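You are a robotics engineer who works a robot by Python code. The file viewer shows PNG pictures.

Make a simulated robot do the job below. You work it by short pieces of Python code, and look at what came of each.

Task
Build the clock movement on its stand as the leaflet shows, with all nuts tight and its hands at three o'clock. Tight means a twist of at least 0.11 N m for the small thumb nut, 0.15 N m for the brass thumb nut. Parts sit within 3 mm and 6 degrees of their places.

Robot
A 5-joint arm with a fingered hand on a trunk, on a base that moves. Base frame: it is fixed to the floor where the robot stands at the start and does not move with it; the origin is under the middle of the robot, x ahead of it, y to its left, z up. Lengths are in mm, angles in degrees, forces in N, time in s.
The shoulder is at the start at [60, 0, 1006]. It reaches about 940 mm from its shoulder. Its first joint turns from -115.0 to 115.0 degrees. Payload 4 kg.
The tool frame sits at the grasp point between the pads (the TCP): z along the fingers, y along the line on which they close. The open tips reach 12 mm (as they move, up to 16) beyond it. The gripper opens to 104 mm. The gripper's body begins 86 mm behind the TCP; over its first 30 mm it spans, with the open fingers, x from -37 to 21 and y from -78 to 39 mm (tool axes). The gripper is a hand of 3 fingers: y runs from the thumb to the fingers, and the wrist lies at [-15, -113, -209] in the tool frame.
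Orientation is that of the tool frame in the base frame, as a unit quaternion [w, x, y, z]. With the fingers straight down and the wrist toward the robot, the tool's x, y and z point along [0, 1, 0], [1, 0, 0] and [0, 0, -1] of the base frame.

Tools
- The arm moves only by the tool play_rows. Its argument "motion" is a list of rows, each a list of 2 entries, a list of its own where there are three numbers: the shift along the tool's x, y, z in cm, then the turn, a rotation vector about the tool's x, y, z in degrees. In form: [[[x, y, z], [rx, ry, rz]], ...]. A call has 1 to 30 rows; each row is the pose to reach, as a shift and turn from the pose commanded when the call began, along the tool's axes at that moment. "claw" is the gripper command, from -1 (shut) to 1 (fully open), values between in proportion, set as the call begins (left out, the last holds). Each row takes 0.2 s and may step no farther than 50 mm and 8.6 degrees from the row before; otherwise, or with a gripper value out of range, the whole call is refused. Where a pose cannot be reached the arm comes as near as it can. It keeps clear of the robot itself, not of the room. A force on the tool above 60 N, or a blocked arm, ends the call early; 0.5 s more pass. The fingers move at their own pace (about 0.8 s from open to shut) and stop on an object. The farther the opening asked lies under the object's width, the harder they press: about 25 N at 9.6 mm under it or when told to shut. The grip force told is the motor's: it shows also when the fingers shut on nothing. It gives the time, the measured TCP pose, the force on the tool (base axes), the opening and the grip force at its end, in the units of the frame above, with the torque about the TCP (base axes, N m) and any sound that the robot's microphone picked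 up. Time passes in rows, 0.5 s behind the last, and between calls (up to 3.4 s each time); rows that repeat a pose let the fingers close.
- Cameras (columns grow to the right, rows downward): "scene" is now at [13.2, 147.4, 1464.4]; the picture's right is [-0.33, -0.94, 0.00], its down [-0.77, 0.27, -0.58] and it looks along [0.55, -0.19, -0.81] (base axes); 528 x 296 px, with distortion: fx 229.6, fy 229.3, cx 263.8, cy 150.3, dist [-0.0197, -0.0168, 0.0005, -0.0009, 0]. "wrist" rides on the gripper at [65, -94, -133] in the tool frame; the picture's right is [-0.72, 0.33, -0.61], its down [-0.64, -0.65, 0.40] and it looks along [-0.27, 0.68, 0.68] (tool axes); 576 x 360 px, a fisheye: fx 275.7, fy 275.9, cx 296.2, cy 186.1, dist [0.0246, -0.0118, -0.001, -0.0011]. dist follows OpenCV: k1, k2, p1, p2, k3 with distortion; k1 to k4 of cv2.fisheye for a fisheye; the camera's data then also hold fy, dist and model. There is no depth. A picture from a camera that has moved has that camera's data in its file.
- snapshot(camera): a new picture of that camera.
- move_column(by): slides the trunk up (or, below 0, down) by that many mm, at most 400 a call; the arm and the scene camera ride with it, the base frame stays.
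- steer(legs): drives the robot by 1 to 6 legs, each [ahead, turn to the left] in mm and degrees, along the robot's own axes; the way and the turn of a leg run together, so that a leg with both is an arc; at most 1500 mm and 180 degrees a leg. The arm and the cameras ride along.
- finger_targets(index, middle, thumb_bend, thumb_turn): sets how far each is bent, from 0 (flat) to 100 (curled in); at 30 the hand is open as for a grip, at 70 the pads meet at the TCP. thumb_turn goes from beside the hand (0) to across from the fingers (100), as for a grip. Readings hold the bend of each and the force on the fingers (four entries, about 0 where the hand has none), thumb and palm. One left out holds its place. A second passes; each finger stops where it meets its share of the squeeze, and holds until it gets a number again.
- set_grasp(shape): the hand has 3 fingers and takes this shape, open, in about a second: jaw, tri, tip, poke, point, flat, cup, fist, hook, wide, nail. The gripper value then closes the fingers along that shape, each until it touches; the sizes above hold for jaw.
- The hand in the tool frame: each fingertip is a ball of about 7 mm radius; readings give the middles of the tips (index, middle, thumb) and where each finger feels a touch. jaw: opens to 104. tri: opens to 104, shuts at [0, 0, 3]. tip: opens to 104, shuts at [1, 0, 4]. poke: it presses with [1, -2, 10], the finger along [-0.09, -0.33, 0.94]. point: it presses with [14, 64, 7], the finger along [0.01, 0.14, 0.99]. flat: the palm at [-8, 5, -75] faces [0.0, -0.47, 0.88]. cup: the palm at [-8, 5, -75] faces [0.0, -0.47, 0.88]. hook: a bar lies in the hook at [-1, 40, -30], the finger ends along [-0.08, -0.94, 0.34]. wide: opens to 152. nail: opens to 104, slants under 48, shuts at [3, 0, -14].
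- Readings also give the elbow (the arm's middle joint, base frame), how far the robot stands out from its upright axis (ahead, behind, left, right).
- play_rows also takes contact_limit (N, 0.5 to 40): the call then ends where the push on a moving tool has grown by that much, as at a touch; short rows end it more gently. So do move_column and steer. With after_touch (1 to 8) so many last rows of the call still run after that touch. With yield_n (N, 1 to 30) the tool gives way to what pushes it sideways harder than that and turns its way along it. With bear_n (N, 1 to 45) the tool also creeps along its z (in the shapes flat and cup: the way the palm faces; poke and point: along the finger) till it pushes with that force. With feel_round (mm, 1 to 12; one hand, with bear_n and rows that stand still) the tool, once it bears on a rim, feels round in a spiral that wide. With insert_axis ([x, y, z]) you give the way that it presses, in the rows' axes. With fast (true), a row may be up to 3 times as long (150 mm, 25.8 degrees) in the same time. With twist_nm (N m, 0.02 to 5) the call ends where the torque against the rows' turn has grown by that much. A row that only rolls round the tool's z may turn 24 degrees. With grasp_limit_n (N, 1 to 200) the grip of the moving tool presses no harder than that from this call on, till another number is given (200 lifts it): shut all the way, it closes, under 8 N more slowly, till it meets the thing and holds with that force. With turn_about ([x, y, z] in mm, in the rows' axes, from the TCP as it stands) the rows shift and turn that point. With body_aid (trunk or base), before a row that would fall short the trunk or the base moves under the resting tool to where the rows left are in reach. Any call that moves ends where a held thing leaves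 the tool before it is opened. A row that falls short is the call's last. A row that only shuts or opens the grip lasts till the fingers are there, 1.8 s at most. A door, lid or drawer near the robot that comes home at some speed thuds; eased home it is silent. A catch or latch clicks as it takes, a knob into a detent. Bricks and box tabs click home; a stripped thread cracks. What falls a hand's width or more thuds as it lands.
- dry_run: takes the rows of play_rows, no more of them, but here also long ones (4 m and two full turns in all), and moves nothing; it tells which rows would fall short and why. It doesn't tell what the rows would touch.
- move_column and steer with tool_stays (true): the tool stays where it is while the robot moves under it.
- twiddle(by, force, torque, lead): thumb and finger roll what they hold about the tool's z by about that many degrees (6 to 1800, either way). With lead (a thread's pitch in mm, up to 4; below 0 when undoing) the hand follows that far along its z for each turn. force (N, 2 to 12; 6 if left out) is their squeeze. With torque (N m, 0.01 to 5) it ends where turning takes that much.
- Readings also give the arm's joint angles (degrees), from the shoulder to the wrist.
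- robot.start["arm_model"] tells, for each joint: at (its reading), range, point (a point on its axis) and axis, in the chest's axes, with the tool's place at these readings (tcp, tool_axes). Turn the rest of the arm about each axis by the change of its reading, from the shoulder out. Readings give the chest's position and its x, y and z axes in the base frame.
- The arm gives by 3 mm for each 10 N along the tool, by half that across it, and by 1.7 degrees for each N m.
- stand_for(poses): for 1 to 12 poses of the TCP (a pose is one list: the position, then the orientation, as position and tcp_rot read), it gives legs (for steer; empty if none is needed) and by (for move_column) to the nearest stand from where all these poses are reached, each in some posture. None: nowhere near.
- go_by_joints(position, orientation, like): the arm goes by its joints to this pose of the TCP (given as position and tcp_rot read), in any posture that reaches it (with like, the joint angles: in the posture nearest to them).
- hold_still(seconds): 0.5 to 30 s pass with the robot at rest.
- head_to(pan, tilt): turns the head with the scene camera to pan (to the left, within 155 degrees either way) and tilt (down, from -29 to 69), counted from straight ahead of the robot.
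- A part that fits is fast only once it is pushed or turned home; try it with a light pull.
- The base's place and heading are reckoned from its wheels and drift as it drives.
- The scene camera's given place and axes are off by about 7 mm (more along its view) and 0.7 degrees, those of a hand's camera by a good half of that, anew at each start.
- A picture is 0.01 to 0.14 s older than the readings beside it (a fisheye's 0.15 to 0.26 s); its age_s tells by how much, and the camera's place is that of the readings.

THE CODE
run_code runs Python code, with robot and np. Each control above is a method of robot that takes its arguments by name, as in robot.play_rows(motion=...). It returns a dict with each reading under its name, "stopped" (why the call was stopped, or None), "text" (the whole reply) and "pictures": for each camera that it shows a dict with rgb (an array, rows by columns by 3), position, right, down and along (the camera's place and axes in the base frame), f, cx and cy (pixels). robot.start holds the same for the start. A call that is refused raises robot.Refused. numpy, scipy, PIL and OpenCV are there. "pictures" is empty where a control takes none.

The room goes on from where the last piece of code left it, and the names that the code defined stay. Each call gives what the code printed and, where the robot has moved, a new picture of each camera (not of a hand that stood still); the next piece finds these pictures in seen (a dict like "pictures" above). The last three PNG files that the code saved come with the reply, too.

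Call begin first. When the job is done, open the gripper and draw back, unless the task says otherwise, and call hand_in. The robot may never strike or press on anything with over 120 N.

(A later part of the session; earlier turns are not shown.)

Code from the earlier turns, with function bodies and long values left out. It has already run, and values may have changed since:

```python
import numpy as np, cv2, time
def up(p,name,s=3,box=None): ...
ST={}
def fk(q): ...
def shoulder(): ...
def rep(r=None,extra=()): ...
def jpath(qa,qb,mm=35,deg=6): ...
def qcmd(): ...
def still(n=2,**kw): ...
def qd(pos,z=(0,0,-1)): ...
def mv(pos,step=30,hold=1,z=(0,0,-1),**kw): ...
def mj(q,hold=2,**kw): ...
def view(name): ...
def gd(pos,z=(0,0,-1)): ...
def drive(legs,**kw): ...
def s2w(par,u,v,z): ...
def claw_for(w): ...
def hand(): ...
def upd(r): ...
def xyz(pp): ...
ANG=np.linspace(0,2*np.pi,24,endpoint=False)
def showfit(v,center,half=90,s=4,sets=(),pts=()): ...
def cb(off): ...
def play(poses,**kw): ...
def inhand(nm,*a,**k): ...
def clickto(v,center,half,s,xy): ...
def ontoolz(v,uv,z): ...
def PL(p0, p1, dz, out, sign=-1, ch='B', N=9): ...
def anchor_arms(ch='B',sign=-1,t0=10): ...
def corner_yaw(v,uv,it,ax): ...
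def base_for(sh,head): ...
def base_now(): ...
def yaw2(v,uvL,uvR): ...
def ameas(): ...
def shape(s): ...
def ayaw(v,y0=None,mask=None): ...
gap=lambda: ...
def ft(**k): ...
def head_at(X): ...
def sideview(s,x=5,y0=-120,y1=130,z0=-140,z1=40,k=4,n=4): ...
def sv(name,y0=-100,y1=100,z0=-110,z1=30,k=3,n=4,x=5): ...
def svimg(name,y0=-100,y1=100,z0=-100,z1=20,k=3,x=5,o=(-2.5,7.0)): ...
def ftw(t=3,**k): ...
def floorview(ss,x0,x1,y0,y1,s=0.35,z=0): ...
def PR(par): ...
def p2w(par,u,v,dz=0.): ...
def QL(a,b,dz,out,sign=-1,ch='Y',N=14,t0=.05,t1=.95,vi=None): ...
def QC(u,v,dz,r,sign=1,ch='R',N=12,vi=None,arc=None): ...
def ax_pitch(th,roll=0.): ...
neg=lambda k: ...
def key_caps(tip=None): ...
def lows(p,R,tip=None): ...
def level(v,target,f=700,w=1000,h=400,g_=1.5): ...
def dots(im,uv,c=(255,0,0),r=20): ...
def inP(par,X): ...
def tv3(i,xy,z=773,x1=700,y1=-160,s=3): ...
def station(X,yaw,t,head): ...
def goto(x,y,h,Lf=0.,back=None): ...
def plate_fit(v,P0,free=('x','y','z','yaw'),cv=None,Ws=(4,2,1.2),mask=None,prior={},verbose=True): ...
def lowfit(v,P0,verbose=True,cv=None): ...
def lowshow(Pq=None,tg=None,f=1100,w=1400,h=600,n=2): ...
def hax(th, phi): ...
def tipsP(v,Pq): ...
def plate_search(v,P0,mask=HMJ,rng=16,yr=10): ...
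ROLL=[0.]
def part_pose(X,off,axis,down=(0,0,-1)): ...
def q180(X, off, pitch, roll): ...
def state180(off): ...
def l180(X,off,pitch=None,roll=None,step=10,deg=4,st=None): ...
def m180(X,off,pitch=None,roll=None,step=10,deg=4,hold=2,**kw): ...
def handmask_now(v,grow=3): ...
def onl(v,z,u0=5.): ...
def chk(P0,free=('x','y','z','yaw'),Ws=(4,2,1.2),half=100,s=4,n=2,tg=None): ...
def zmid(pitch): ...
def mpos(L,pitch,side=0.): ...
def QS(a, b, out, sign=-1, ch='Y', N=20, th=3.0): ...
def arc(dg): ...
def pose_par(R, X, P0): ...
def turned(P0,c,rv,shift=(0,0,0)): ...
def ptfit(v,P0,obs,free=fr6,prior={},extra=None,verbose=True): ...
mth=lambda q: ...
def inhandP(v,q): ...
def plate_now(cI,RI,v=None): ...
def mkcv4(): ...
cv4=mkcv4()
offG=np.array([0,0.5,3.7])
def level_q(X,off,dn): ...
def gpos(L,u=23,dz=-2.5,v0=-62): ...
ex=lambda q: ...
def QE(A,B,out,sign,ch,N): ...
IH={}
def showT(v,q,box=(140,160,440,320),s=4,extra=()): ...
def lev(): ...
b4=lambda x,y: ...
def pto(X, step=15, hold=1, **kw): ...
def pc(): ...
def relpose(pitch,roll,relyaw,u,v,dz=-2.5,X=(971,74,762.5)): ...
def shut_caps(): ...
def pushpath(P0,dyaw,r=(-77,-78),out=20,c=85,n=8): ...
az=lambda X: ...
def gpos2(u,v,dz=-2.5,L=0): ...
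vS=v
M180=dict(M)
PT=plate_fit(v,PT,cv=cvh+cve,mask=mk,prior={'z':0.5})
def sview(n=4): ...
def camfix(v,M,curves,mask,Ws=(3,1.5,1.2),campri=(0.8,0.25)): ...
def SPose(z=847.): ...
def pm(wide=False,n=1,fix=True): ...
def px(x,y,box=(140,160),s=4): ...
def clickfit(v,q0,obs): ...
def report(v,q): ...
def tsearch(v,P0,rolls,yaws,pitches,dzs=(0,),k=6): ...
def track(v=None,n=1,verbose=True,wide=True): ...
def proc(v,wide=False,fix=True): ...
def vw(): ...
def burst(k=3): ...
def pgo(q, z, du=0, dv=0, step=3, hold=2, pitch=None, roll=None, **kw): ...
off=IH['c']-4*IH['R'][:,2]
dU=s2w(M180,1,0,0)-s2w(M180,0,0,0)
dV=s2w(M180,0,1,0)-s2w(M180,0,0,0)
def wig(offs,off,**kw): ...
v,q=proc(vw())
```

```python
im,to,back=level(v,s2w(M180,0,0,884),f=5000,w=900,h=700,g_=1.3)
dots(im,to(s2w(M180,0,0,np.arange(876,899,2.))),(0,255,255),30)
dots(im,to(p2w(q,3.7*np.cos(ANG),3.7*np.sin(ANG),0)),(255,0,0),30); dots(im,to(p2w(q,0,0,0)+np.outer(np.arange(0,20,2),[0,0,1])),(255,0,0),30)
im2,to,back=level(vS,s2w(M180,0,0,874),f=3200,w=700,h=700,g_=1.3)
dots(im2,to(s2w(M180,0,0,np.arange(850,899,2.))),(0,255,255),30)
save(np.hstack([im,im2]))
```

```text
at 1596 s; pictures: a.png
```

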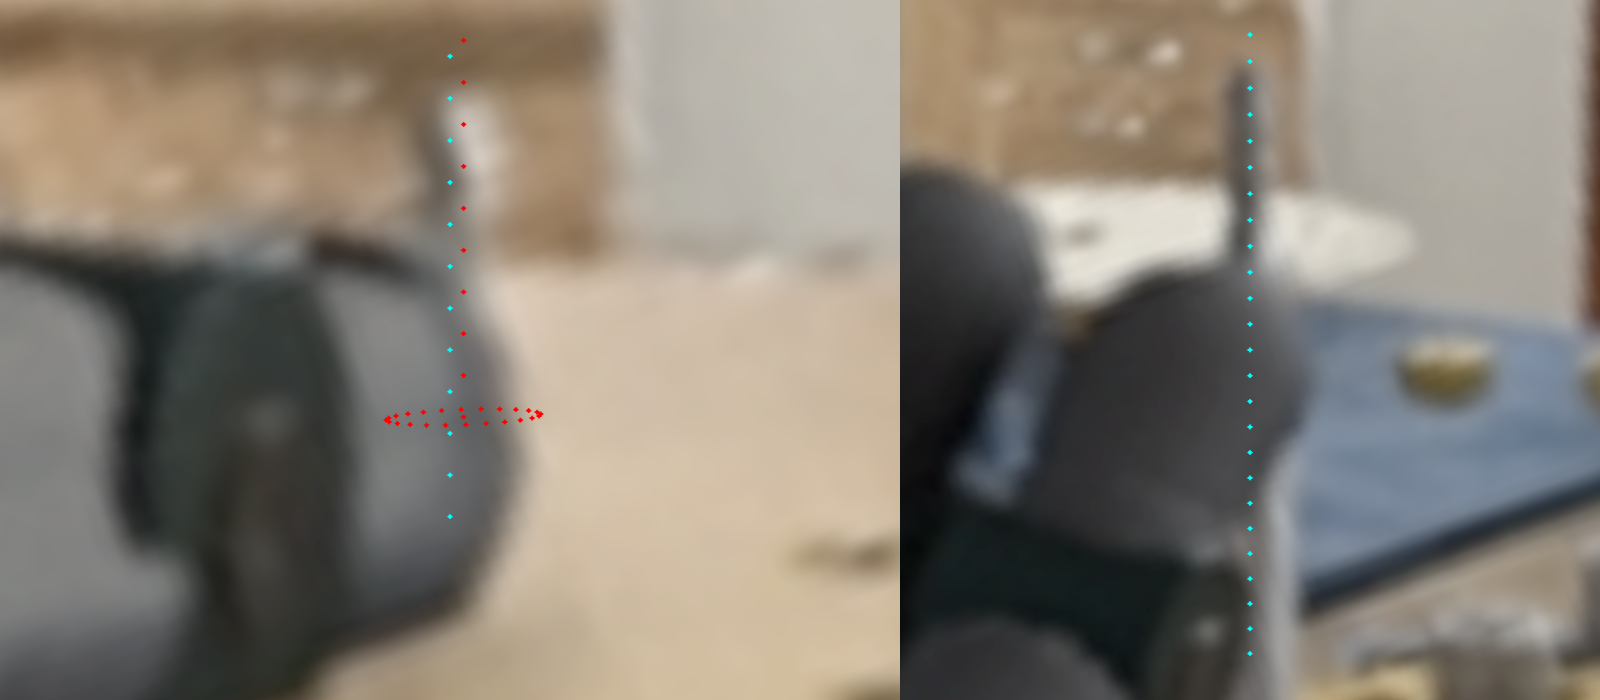

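```python
offs=[]
for k in range(16): offs.append((-0.27*(k+1),-0.1*(k+1)+(0.9 if (k//2)%2==0 else -0.9),0.4))
offs+=[(-4.3,-1.6,0.2)]*4
r=wig(offs,off); rep(); hand(); print(ST.get('mean force'))
v,q=proc(vw()); print(lev(),state180(offG))
save(showT(v,q,extra=[(s2w(M180,0,0,[896,881,876]),(0,255,255))]))
```

```text
pos [855.5 299.4 878.3] z [-0.92 -0.2   0.34] yawY -128.4 F [-2.3, -0.5, -8.1] M [0.33, -0.49, -0.05] w 5.5 gf 25.6 stop: None
  w 5.5 gf 25.6 ff [19.8, 13.0, 0.0, 0.0, 24.7, 0.0] tips [[8.0, 6.4, 3.6], [-9.3, 14.0, 3.0], [-0.6, -5.7, 1.5]] touch [[6.8, 3.5, 3.7], [-12.7, 12.2, 10.3], [1.0, -1.0, 0.3]]
[-1.96, -0.27, -8.18]
  centre u -1.2 v 0.5 under z 874.3 | dyaw 2.03 | far end low -0.3 right low -2.5 | pinch [ 26.  -61.1   0.3]
      score 5231 ff [19.8, 13.0, 24.7] t 1600.4 dcam [-1.3 -0.1  0.8 -0.1 -0.2  0.1]
(np.float64(16.083812818042816), np.float64(-162.37331561926842)) (array([852.49, 296.54, 878.38]), np.float64(16.28807032979978), np.float64(-165.22950551149754))
at 1600 s; pictures: scene, wrist, a.png
```

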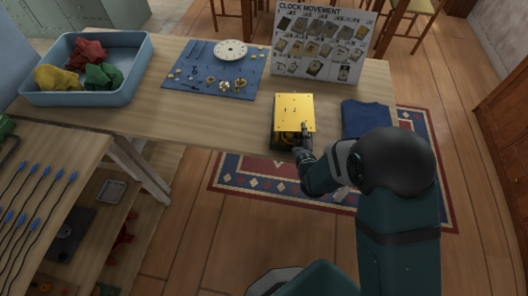

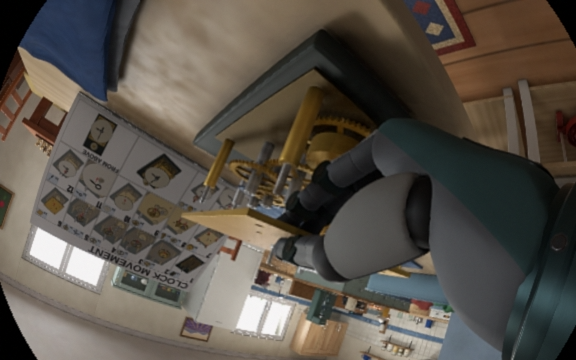

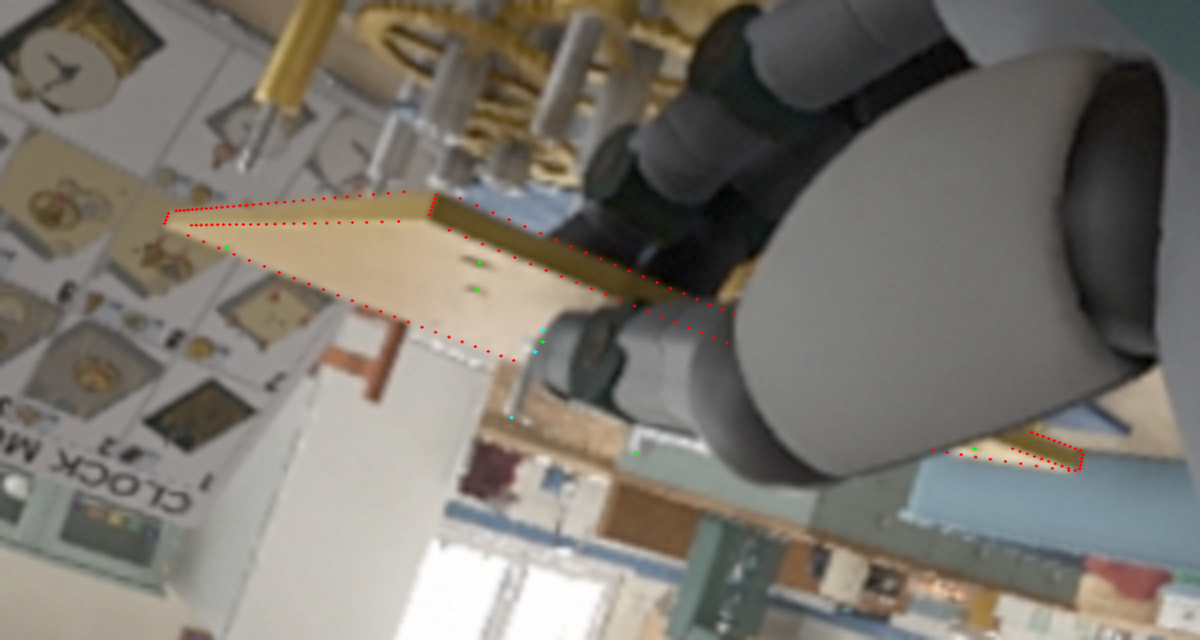

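```python
off=IH['c']-4*IH['R'][:,2]
r=m180(cb(off)+[0,0,-8]+dV*0.4-dU*1.0,off,16.1,-163.2,step=2,deg=1,hold=3,contact_limit=4); rep(); hand(); print(ST.get('mean force'))
v,q=proc(vw()); print(lev(),state180(offG))
def cornerimg(v,q):
    im,to,back=level(v,s2w(M180,55,-75,862),f=2600,w=1200,h=700,g_=1.3)
    for uu,vv in ((55,-75),(55,75),(0,0)):
        dots(im,to(s2w(M180,uu,vv,np.arange(845,875,2.))),(0,255,255),26)
        dots(im,to(p2w(q,uu+2.7*np.cos(ANG),vv+2.7*np.sin(ANG),0)),(255,0,0),16)
    print('holes off',[ (inP(SPose(),p2w(q,a,b,-4))-[a,b,-847]).round(1) for a,b in((55,-75),(55,75),(-55,75),(-55,-75))])
    return im
save(np.vstack([cornerimg(v,q),showT(v,q)]))
```

```text
pos [855.5 298.9 869.2] z [-0.92 -0.19  0.33] yawY -125.2 F [-0.9, 2.2, -7.9] M [0.31, -0.49, -0.15] w 5.5 gf 25.6 stop: None
  w 5.5 gf 25.6 ff [19.7, 12.9, 0.0, 0.1, 24.4, 0.0] tips [[8.0, 6.4, 3.6], [-9.3, 14.0, 3.0], [-0.6, -5.7, 1.5]] touch [[7.1, 3.0, 4.2], [-13.2, 11.0, 9.1], [0.9, -0.1, -0.4]]
[-0.14, 1.87, -7.77]
  centre u -1.3 v 1.0 under z 866.3 | dyaw 1.18 | far end low 0.0 right low -0.7 | pinch [ 26.1 -61.2   0.2]
      score 5825 ff [19.7, 12.9, 24.4] t 1602.3 dcam [-1.2 -0.1  1.  -0.1 -0.2  0. ]
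(np.float64(16.162334864982256), np.float64(-162.30396839656788)) (array([852.44, 295.3 , 869.7 ]), np.float64(16.118992366952753), np.float64(-163.20475673682597))
holes off [array([  0.3,   2.2, 867. ]), array([ -2.8,   2.1, 866.9]), array([ -2.8,  -0.1, 865.5]), array([  0.3,  -0.1, 865.6])]
at 1602 s; pictures: scene, wrist, a.png
```

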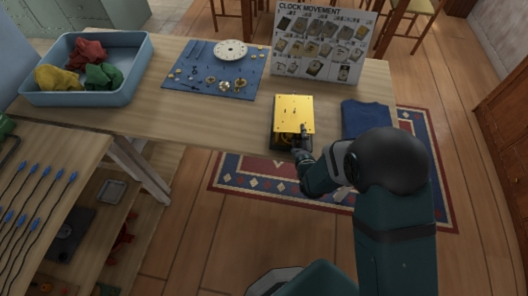

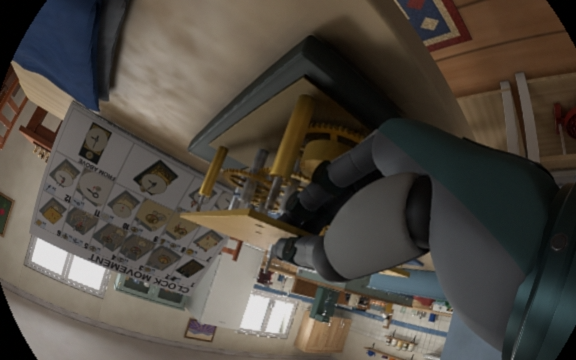

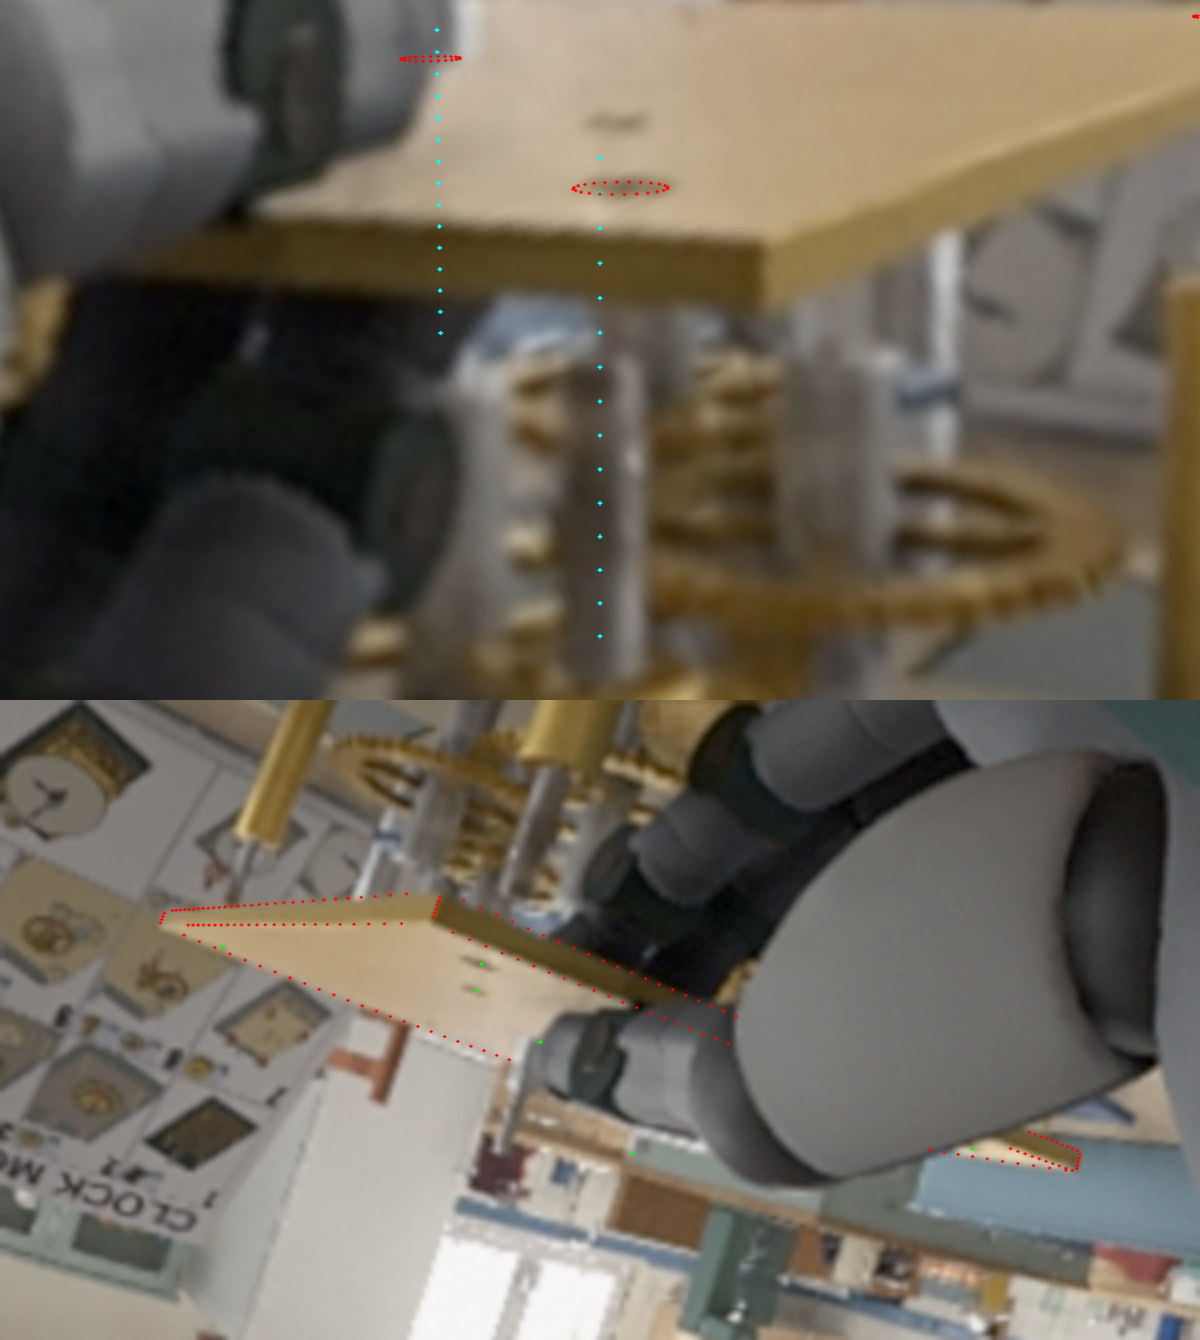

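```python
off=IH['c']-4*IH['R'][:,2]
r=m180(cb(off)+[0,0,-3.0]-dV*0.4-dU*1.5,off,16.1,-162.7,step=1.5,deg=1,hold=3); rep(); hand(); print(ST.get('mean force'))
va=vw()
r=m180(cb(off)+[0,0,-7.0],off,step=1.5,deg=1,hold=2,contact_limit=3.5); rep(); hand(); print(ST.get('mean force'))
vb=vw(); va,qa=proc(va); v,q=proc(vb); print(lev(),state180(offG))
save(np.vstack([cornerimg(va,qa),cornerimg(v,q)]))
```

```text
pos [854.9 297.7 867.5] z [-0.93 -0.19  0.33] yawY -124.9 F [-1.9, 1.9, -7.5] M [0.28, -0.43, -0.18] w 4.7 gf 25.3 stop: None
  w 4.7 gf 25.3 ff [17.9, 11.9, 0.0, 0.1, 22.7, 0.0] tips [[8.0, 6.4, 3.6], [-9.6, 14.0, 2.6], [-1.6, -5.7, 2.6]] touch [[6.7, 1.8, 3.8], [-13.7, 11.1, 10.0], [0.3, -0.9, 0.4]]
[-1.7, 1.85, -7.09]
  extra: {'stopped in row 7': "the force on the tool changed by as much as was asked; the commanded pose now lies on the row's line, as far a"}
pos [855.5 297.2 858.7] z [-0.93 -0.19  0.33] yawY -124.9 F [-0.6, 1.1, -7.8] M [0.28, -0.49, -0.02] w 4.7 gf 25.0 stop: stopped in row 7: the force on the tool changed by as much as was asked; the commanded pose now lies on the row's line, as far along as the tool got
  w 4.7 gf 25.0 ff [18.5, 12.7, 0.0, 0.0, 23.2, 0.0] tips [[8.0, 6.4, 3.6], [-9.1, 14.2, 3.3], [0.3, -5.5, 3.2]] touch [[6.6, 1.6, 4.7], [-13.0, 12.2, 9.8], [3.2, -10.2, -20.6]]
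[-0.54, 1.92, -8.1]
  centre u -1.2 v 1.1 under z 864.6 | dyaw 0.36 | far end low -0.6 right low -0.5 | pinch [ 26.1 -61.2   0. ]
      score 6113 ff [17.9, 11.9, 22.7] t 1603.6 dcam [-0.9  0.5  0.8 -0.2 -0.1  0. ]
  centre u -0.9 v 0.9 under z 856.2 | dyaw 0.08 | far end low -0.4 right low -1.6 | pinch [ 25.4 -61.    0.1]
      score 5515 ff [18.5, 12.7, 23.2] t 1606.3 dcam [-1.   0.   1.1  0.  -0.   0.1]
(np.float64(16.11492718855888), np.float64(-161.0235841185556)) (array([853.04, 293.95, 859.57]), np.float64(16.09397619644797), np.float64(-162.69242338354584))
holes off [array([ -0.7,   1.5, 864.4]), array([ -1.6,   1.5, 865.8]), array([ -1.6,   0.8, 864.8]), array([ -0.7,   0.8, 863.3])]
holes off [array([ -0.7,   1. , 857.3]), array([ -0.9,   1. , 858.2]), array([ -0.9,   0.9, 855.1]), array([ -0.7,   0.9, 854.2])]
at 1606 s; pictures: scene, wrist, a.png
```

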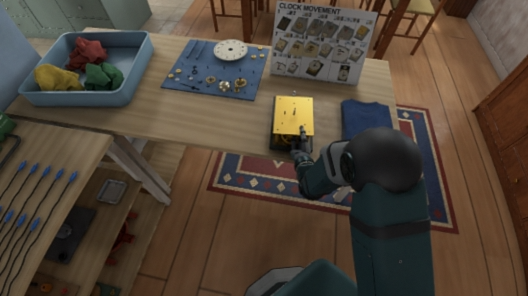

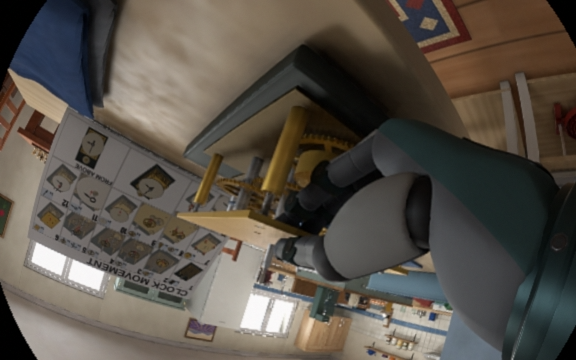

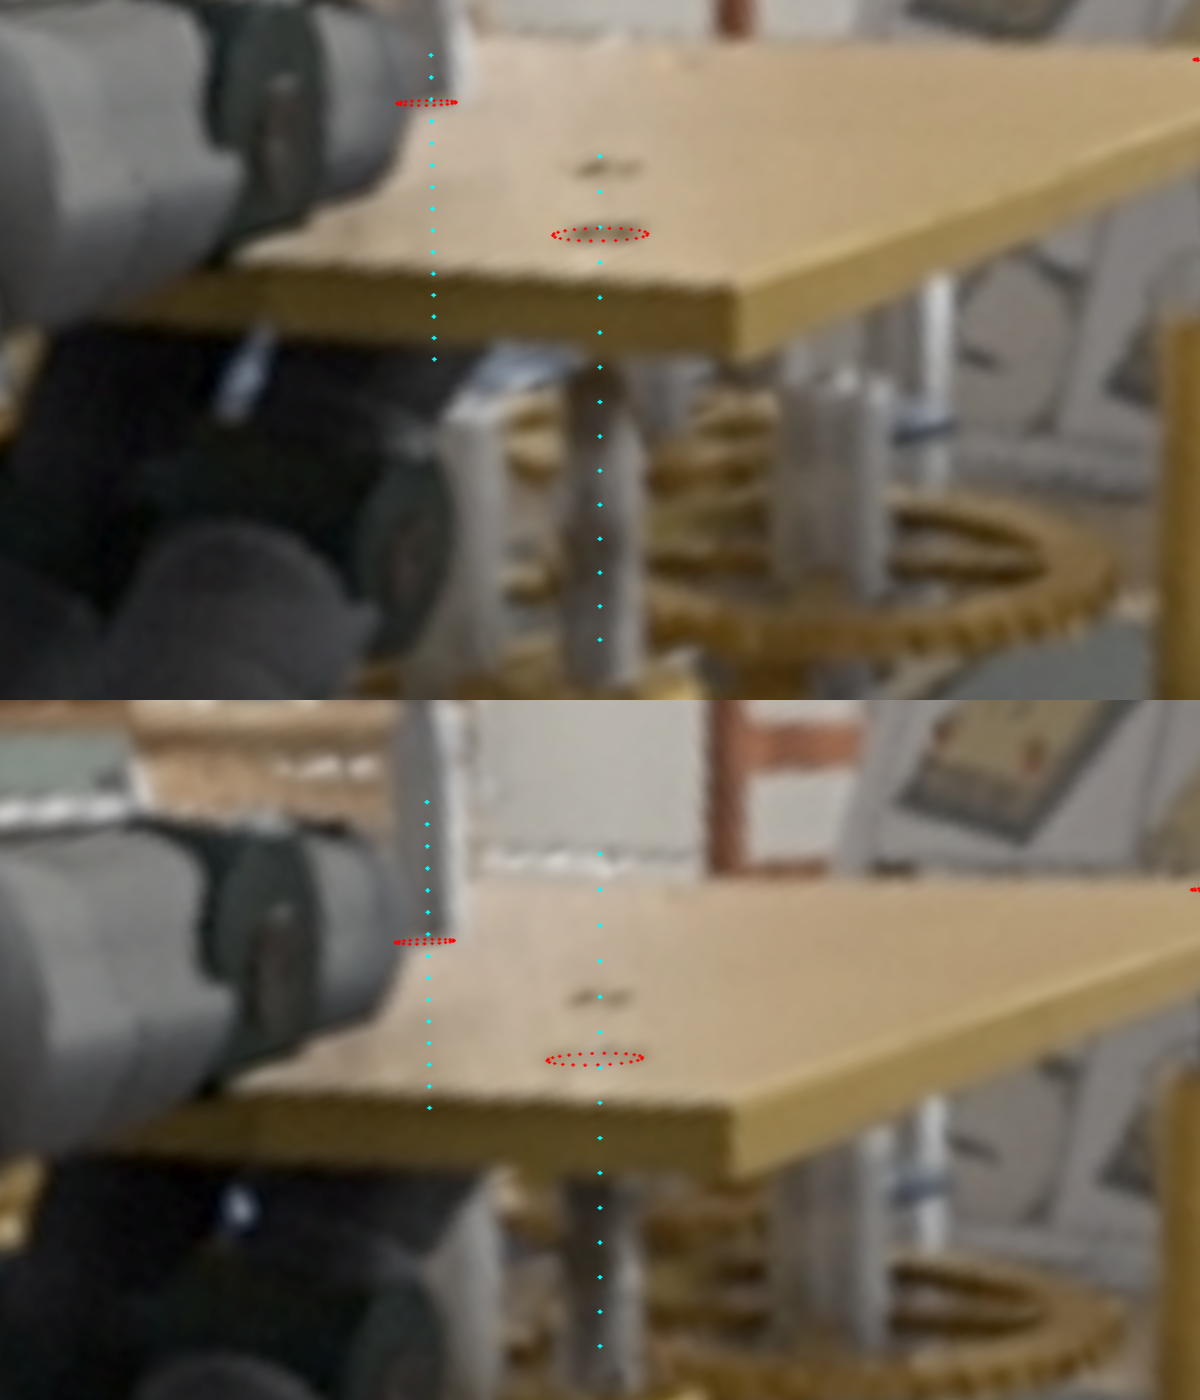

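```python
off=IH['c']-4*IH['R'][:,2]
r=m180(cb(off)+[0,0,-6.0]+dU*0.6,off,17.3,-161.7,step=1.5,deg=1,hold=1,contact_limit=4.5); rep(); hand()
if not r['stopped']:
    r=m180(cb(off)+[0,0,-5.5],off,17.8,None,step=1.5,deg=1,hold=2,contact_limit=3.5); rep(); hand(); print(ST.get('mean force'))
v,q=proc(vw()); print(lev(),state180(offG))
save(np.vstack([cornerimg(v,q),showT(v,q)]))
```

```text
pos [857.1 296.2 853.8] z [-0.93 -0.18  0.31] yawY -121.7 F [-1.1, -0.7, -7.6] M [0.31, -0.54, -0.09] w 4.7 gf 24.5 stop: None
  w 4.7 gf 24.5 ff [18.6, 12.8, 0.0, 0.0, 23.3, 0.0] tips [[8.0, 6.4, 3.6], [-9.1, 14.2, 3.3], [0.3, -5.5, 3.2]] touch [[7.4, 1.5, 4.1], [-12.6, 12.3, 9.3], [3.1, -9.5, -20.8]]
pos [855.9 297.4 850.6] z [-0.94 -0.18  0.3 ] yawY -121.0 F [-2.2, 0.3, -7.5] M [0.25, -0.48, -0.06] w 4.7 gf 25.1 stop: None
  w 4.7 gf 25.1 ff [19.0, 11.5, 0.1, 0.0, 22.9, 0.1] tips [[8.0, 6.4, 3.6], [-9.1, 14.2, 3.3], [0.3, -5.5, 3.2]] touch [[6.7, 2.5, 3.6], [-12.4, 12.3, 10.3], [3.3, -10.4, -20.7]]
[-1.94, -0.35, -7.44]
  centre u -0.6 v 1.3 under z 845.4 | dyaw -0.27 | far end low 1.3 right low -1.1 | pinch [ 25.9 -61.7   0.2]
      score 5274 ff [19.0, 11.5, 22.9] t 1609.0 dcam [-0.6  0.2  0.9 -0.1 -0.1  0. ]
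(np.float64(16.298577852570546), np.float64(-160.6139238109677)) (array([852.95, 294.28, 849.84]), np.float64(17.803933937056), np.float64(-161.69900518147207))
holes off [array([ -0.9,   0.9, 848.1]), array([ -0.2,   0.9, 844.8]), array([ -0.2,   1.4, 842.7]), array([ -0.9,   1.4, 846. ])]
at 1609 s; pictures: scene, wrist, a.png
```

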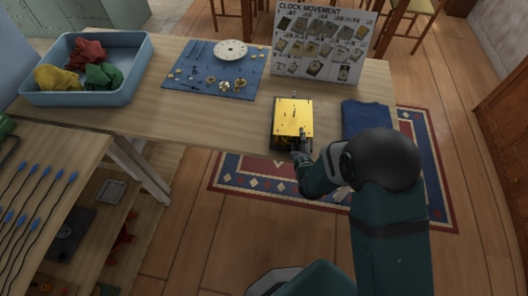

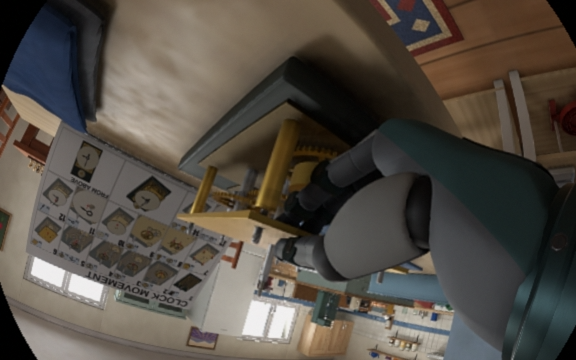

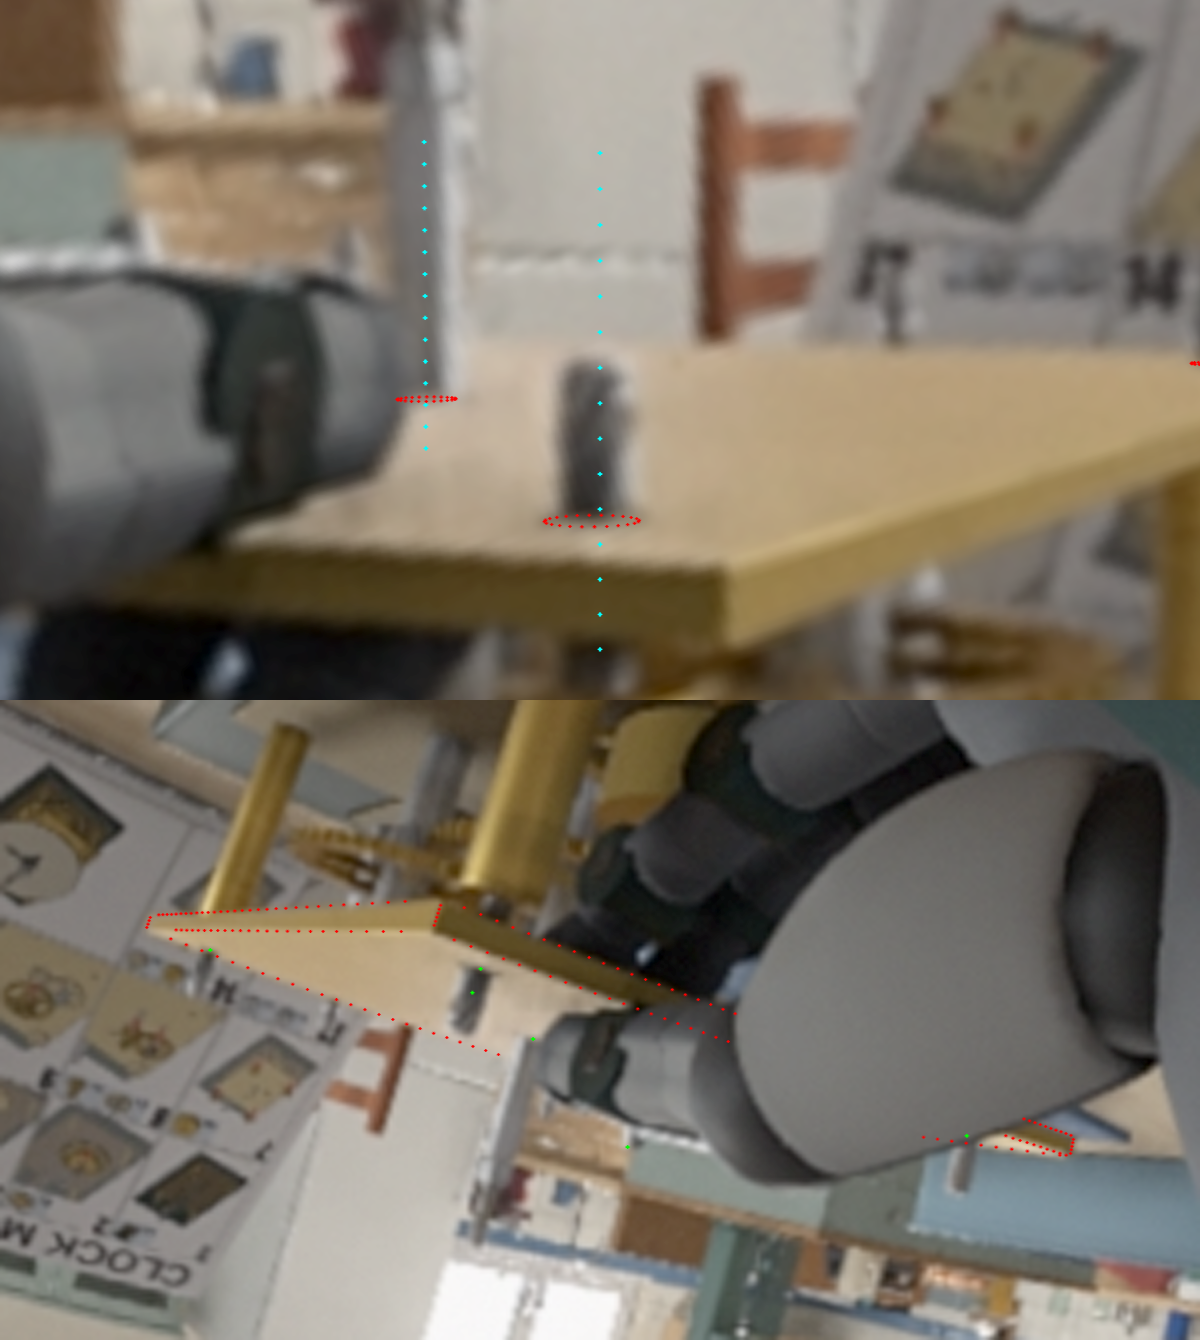

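```python
r=m180(cb(offG)+[0,0,-2.5],offG,17,-162.5,step=1.5,deg=1,hold=1,contact_limit=6); rep(); hand()
c=cb(offG)
r=m180(np.r_[c[:2],845.8]-dV*2,offG,24,-165,step=1,deg=2,hold=2,claw=claw_for(11)); rep(); hand()
r=m180(np.r_[c[:2],845.0]-dV*10,offG,36,-170,step=2,deg=3,hold=1,contact_limit=4); rep(); hand()
if not r['stopped'] and max(ST['finger forces'])<3:
    r=m180(np.r_[c[:2],845.0]-dV*55,offG,38,-170,step=6,deg=3,hold=2,contact_limit=4,claw=claw_for(16)); rep(); hand()
v=view(n=2); save(up(v,None,2))
```

```text
pos [856.7 297.1 847.6] z [-0.93 -0.19  0.31] yawY -122.7 F [0.2, -0.2, -4.2] M [0.28, -0.57, -0.11] w 5.2 gf 25.4 stop: None
  w 5.2 gf 25.4 ff [19.5, 16.5, 0.1, 0.0, 23.5, 0.1] tips [[5.4, 6.1, 2.7], [-9.1, 14.2, 3.3], [-1.1, -5.4, 3.1]] touch [[5.2, 2.5, 4.2], [-13.6, 10.4, 9.5], [1.9, -10.0, -21.6]]
pos [858.9 297.5 847. ] z [-0.95 -0.22  0.2 ] yawY -115.7 F [-0.3, -1.1, -4.3] M [0.04, -0.07, 0.02] w 8.0 gf 0.0 stop: None
  w 8.0 gf 0.0 ff [1.7, 2.7, 0.0, 0.0, 0.0, 0.0] tips [[6.5, 9.1, 2.9], [-9.0, 12.6, 3.5], [-0.7, -9.6, 3.0]] touch [[5.4, 4.0, 3.8], [-9.7, 8.1, 4.6], None]
pos [866.6 299.2 846.7] z [-0.96 -0.28  0.01] yawY -77.7 F [-0.5, -1.5, -4.7] M [0.02, -0.05, -0.01] w 8.5 gf 0.1 stop: None
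  w 8.5 gf 0.1 ff [0.7, 3.6, 0.1, 0.0, 0.0, 0.0] tips [[5.7, 8.1, 2.0], [-8.7, 8.4, 2.4], [-0.7, -9.6, 3.0]] touch [[6.2, 1.9, 2.0], [-10.1, 4.1, 0.8], None]
at 1613 s; pictures: scene, wrist, a.png
```

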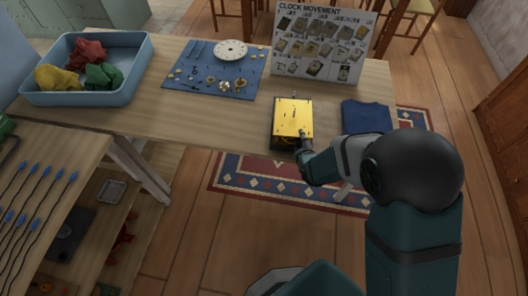

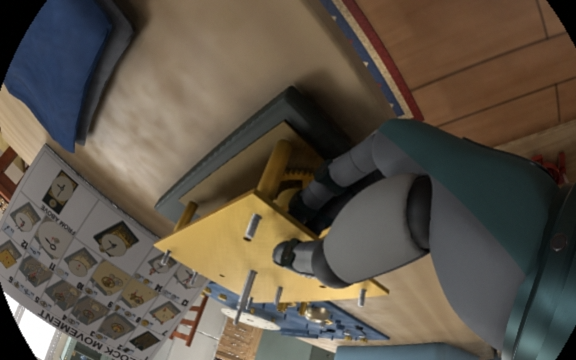

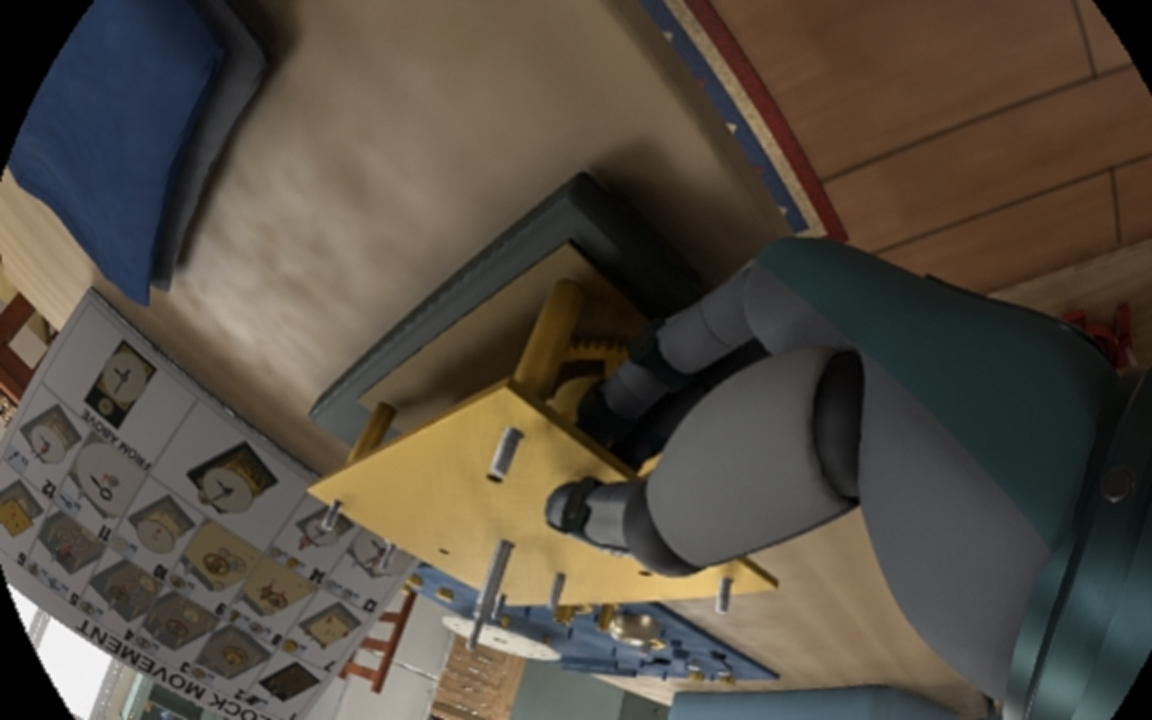

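```python
r=m180(cb(offG)+[0,0,-3],offG,step=1,hold=2,claw=claw_for(16)); rep(); hand()
assert max(ST['finger forces'])<1
r=m180(cb(offG)-dV*50,offG,38,-170,step=6,deg=3,hold=1,contact_limit=4); rep(); hand()
v=view(n=2); im1=up(v,None,1.5)
m180(cb(offG)-dV*20+[0,0,110],offG,65,-168,step=20,deg=5,hold=3)
v=view(n=2); save(np.hstack([im1,up(v,None,1.5)]))
```

```text
pos [864.6 300.4 844.3] z [-0.96 -0.28  0.01] yawY -78.1 F [0.1, -0.3, 0.1] M [0.05, 0.01, 0.01] w 16.8 gf 0.0 stop: None
  w 16.8 gf 0.0 ff [0.1, 0.0, 0.0, 0.0, 0.0, 0.1] tips [[8.4, 14.5, 3.8], [-7.6, 14.6, 4.8], [-0.1, -15.8, 2.5]] touch None
  OFF from cmd [-2.43  4.24  1.51]
pos [913.2 309.5 844.1] z [-0.96 -0.29 -0.03] yawY -62.4 F [-0.3, -0.1, -0.4] M [-0.02, 0.03, 0.0] w 17.2 gf 0.0 stop: None
  w 17.2 gf 0.0 ff [0.0, 0.0, 0.1, 0.1, 0.1, 0.0] tips [[8.4, 14.5, 3.8], [-8.7, 15.1, 3.7], [-0.1, -15.8, 2.5]] touch None
at 1620 s; pictures: scene, wrist, a.png
```

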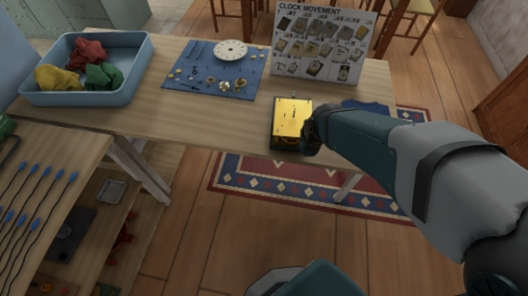

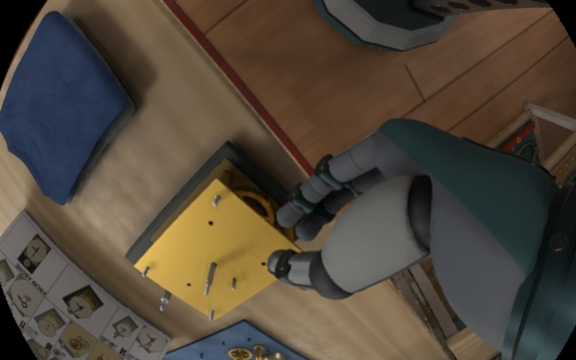

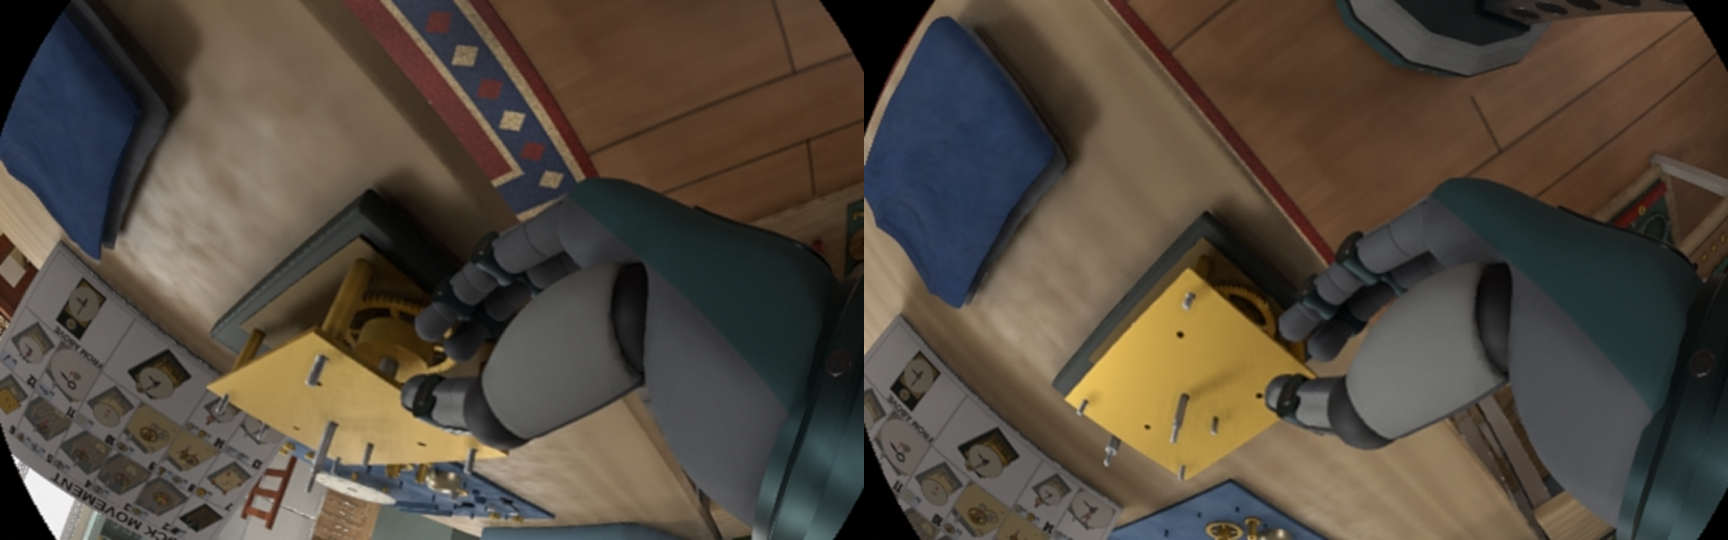

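```python
m180(s2w(M180,-10,-150,900),offG,45,-165,step=20,deg=5,hold=0)
m180(s2w(M180,-20,-135,822),offG,20,-165,step=15,deg=5,hold=3); rep()
v=view(n=3)
im,to,back=level(v,s2w(M180,0,0,830),f=1500,w=1500,h=700,g_=1.5)
for uu,vv in ((55,-75),(55,75),(-55,-75),(-55,75)): dots(im,to(s2w(M180,uu,vv,[843,847])),(255,0,0),30)
save(im)
```

```text
pos [934.5 268.9 821.6] z [-0.91 -0.31  0.27] yawY -117.4 F [0.0, 0.0, -0.1] M [0.03, -0.01, -0.04] w 17.0 gf 0.0 stop: None
at 1624 s; pictures: scene, wrist, a.png
```

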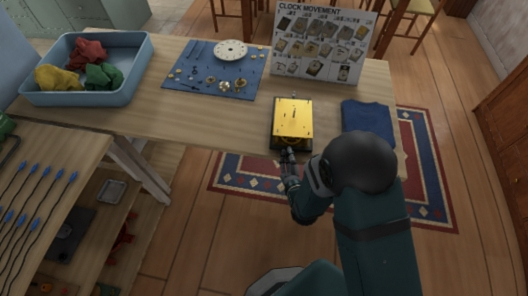

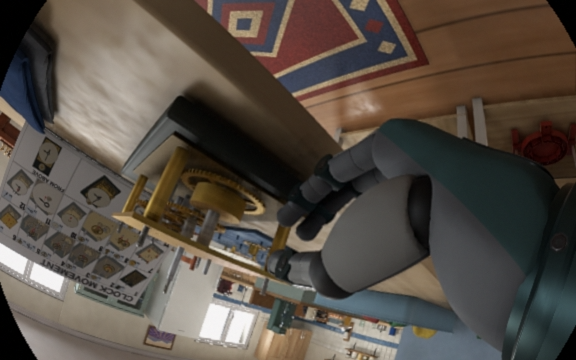

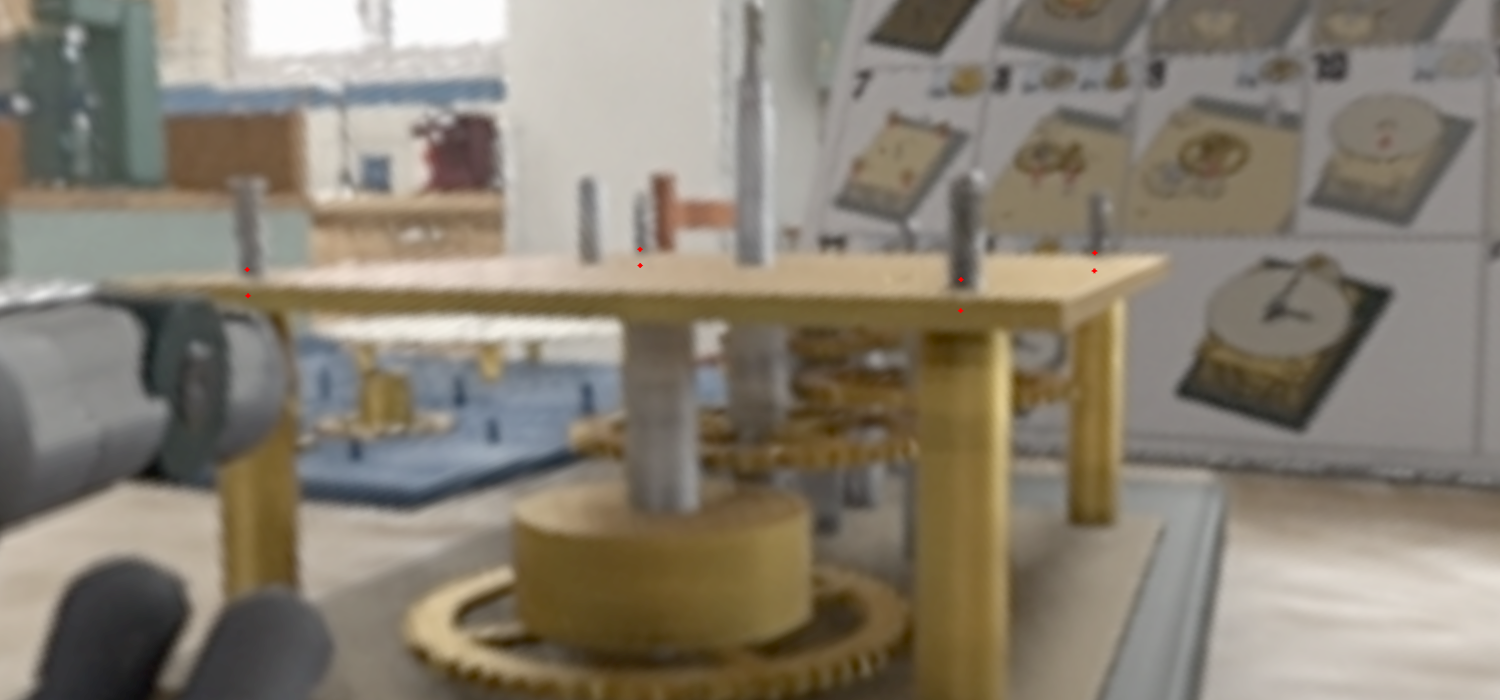

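```python
m180(s2w(M180,-20,-150,900),offG,30,-165,step=20,deg=5,hold=0)
m180(s2w(M180,-20,-150,1010),offG,30,-165,step=25,deg=5,hold=0)
ROLL[0]=0.
S=shoulder(); q=qd([S[0]-420*np.cos(np.radians(-30)),S[1]-420*np.sin(np.radians(-30)),1000])[0]; print(qcmd(),q)
qm=q.copy(); qm[0]=qcmd()[0]; ps=jpath(qcmd(),qm); print('min z',min(p[2] for p,R in ps))
mj(qm,hold=0); mj(q); 
legs=goto(1166,-30,180,Lf=260,back=True); print(legs)
upd(robot.head_to(pan=0,tilt=55))
drive(legs)
```

```text
OFF from cmd [-1.8   4.73 -0.89]
[ -69.54    9.85  134.65  -24.53 -165.  ] [ -8.56  -7.24 132.26  17.96   0.03]
min z 983.4253122943951
  OFF from cmd [ 2.08  5.54 -0.57]
[[0, np.float64(-56.60258745080438)], [np.float64(-507.72446267636155), 0], [0, np.float64(97.21879691760387)], [260, 0]]
base [1182.2, -47.2, -177.8] shoulder [1125.55  -52.83 1040.6 ]
at 1649 s; pictures: scene, wrist
```

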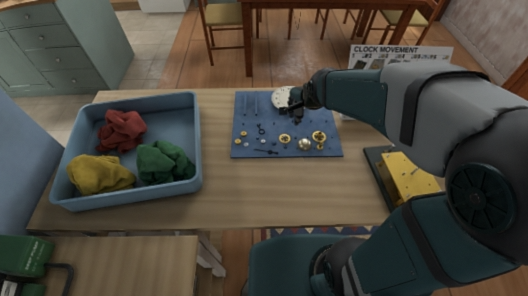

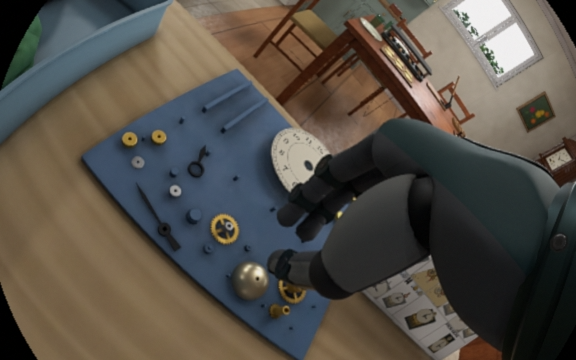

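```python
drive([[22,0]])
mj(qd([860,215,960])[0],hold=0); gd([860,215,960]); still(1,claw=claw_for(30))
mv([850,250,930],hold=3); v=view(n=2); mk=handmask_now(v)
PS=dict(PT); PS.update(x=795,y=261,z=846.3,yaw=189.4)
cvF=[QC(u,w,0,'rf',1,'R') for u,w in((40,-45),(-40,-45),(0,55))]
P1=plate_search(v,PS,mk); PS=plate_fit(v,P1,cv=cvF+cv4,mask=mk,prior={'z':0.5})
save(showfit(v,xyz(PS),150,3,[(PS,cvF+cv4,(255,0,0))]))
```

```text
base [1162.3, -47.8, -177.7] shoulder [1103.65  -52.13 1040.9 ]
score 324.78265
x=804.06±0.08 y=262.89±0.11 z=847.14±0.17 yaw=188.93±0.07 | n 158 med 0.25
at 1656 s; pictures: scene, wrist, a.png
```

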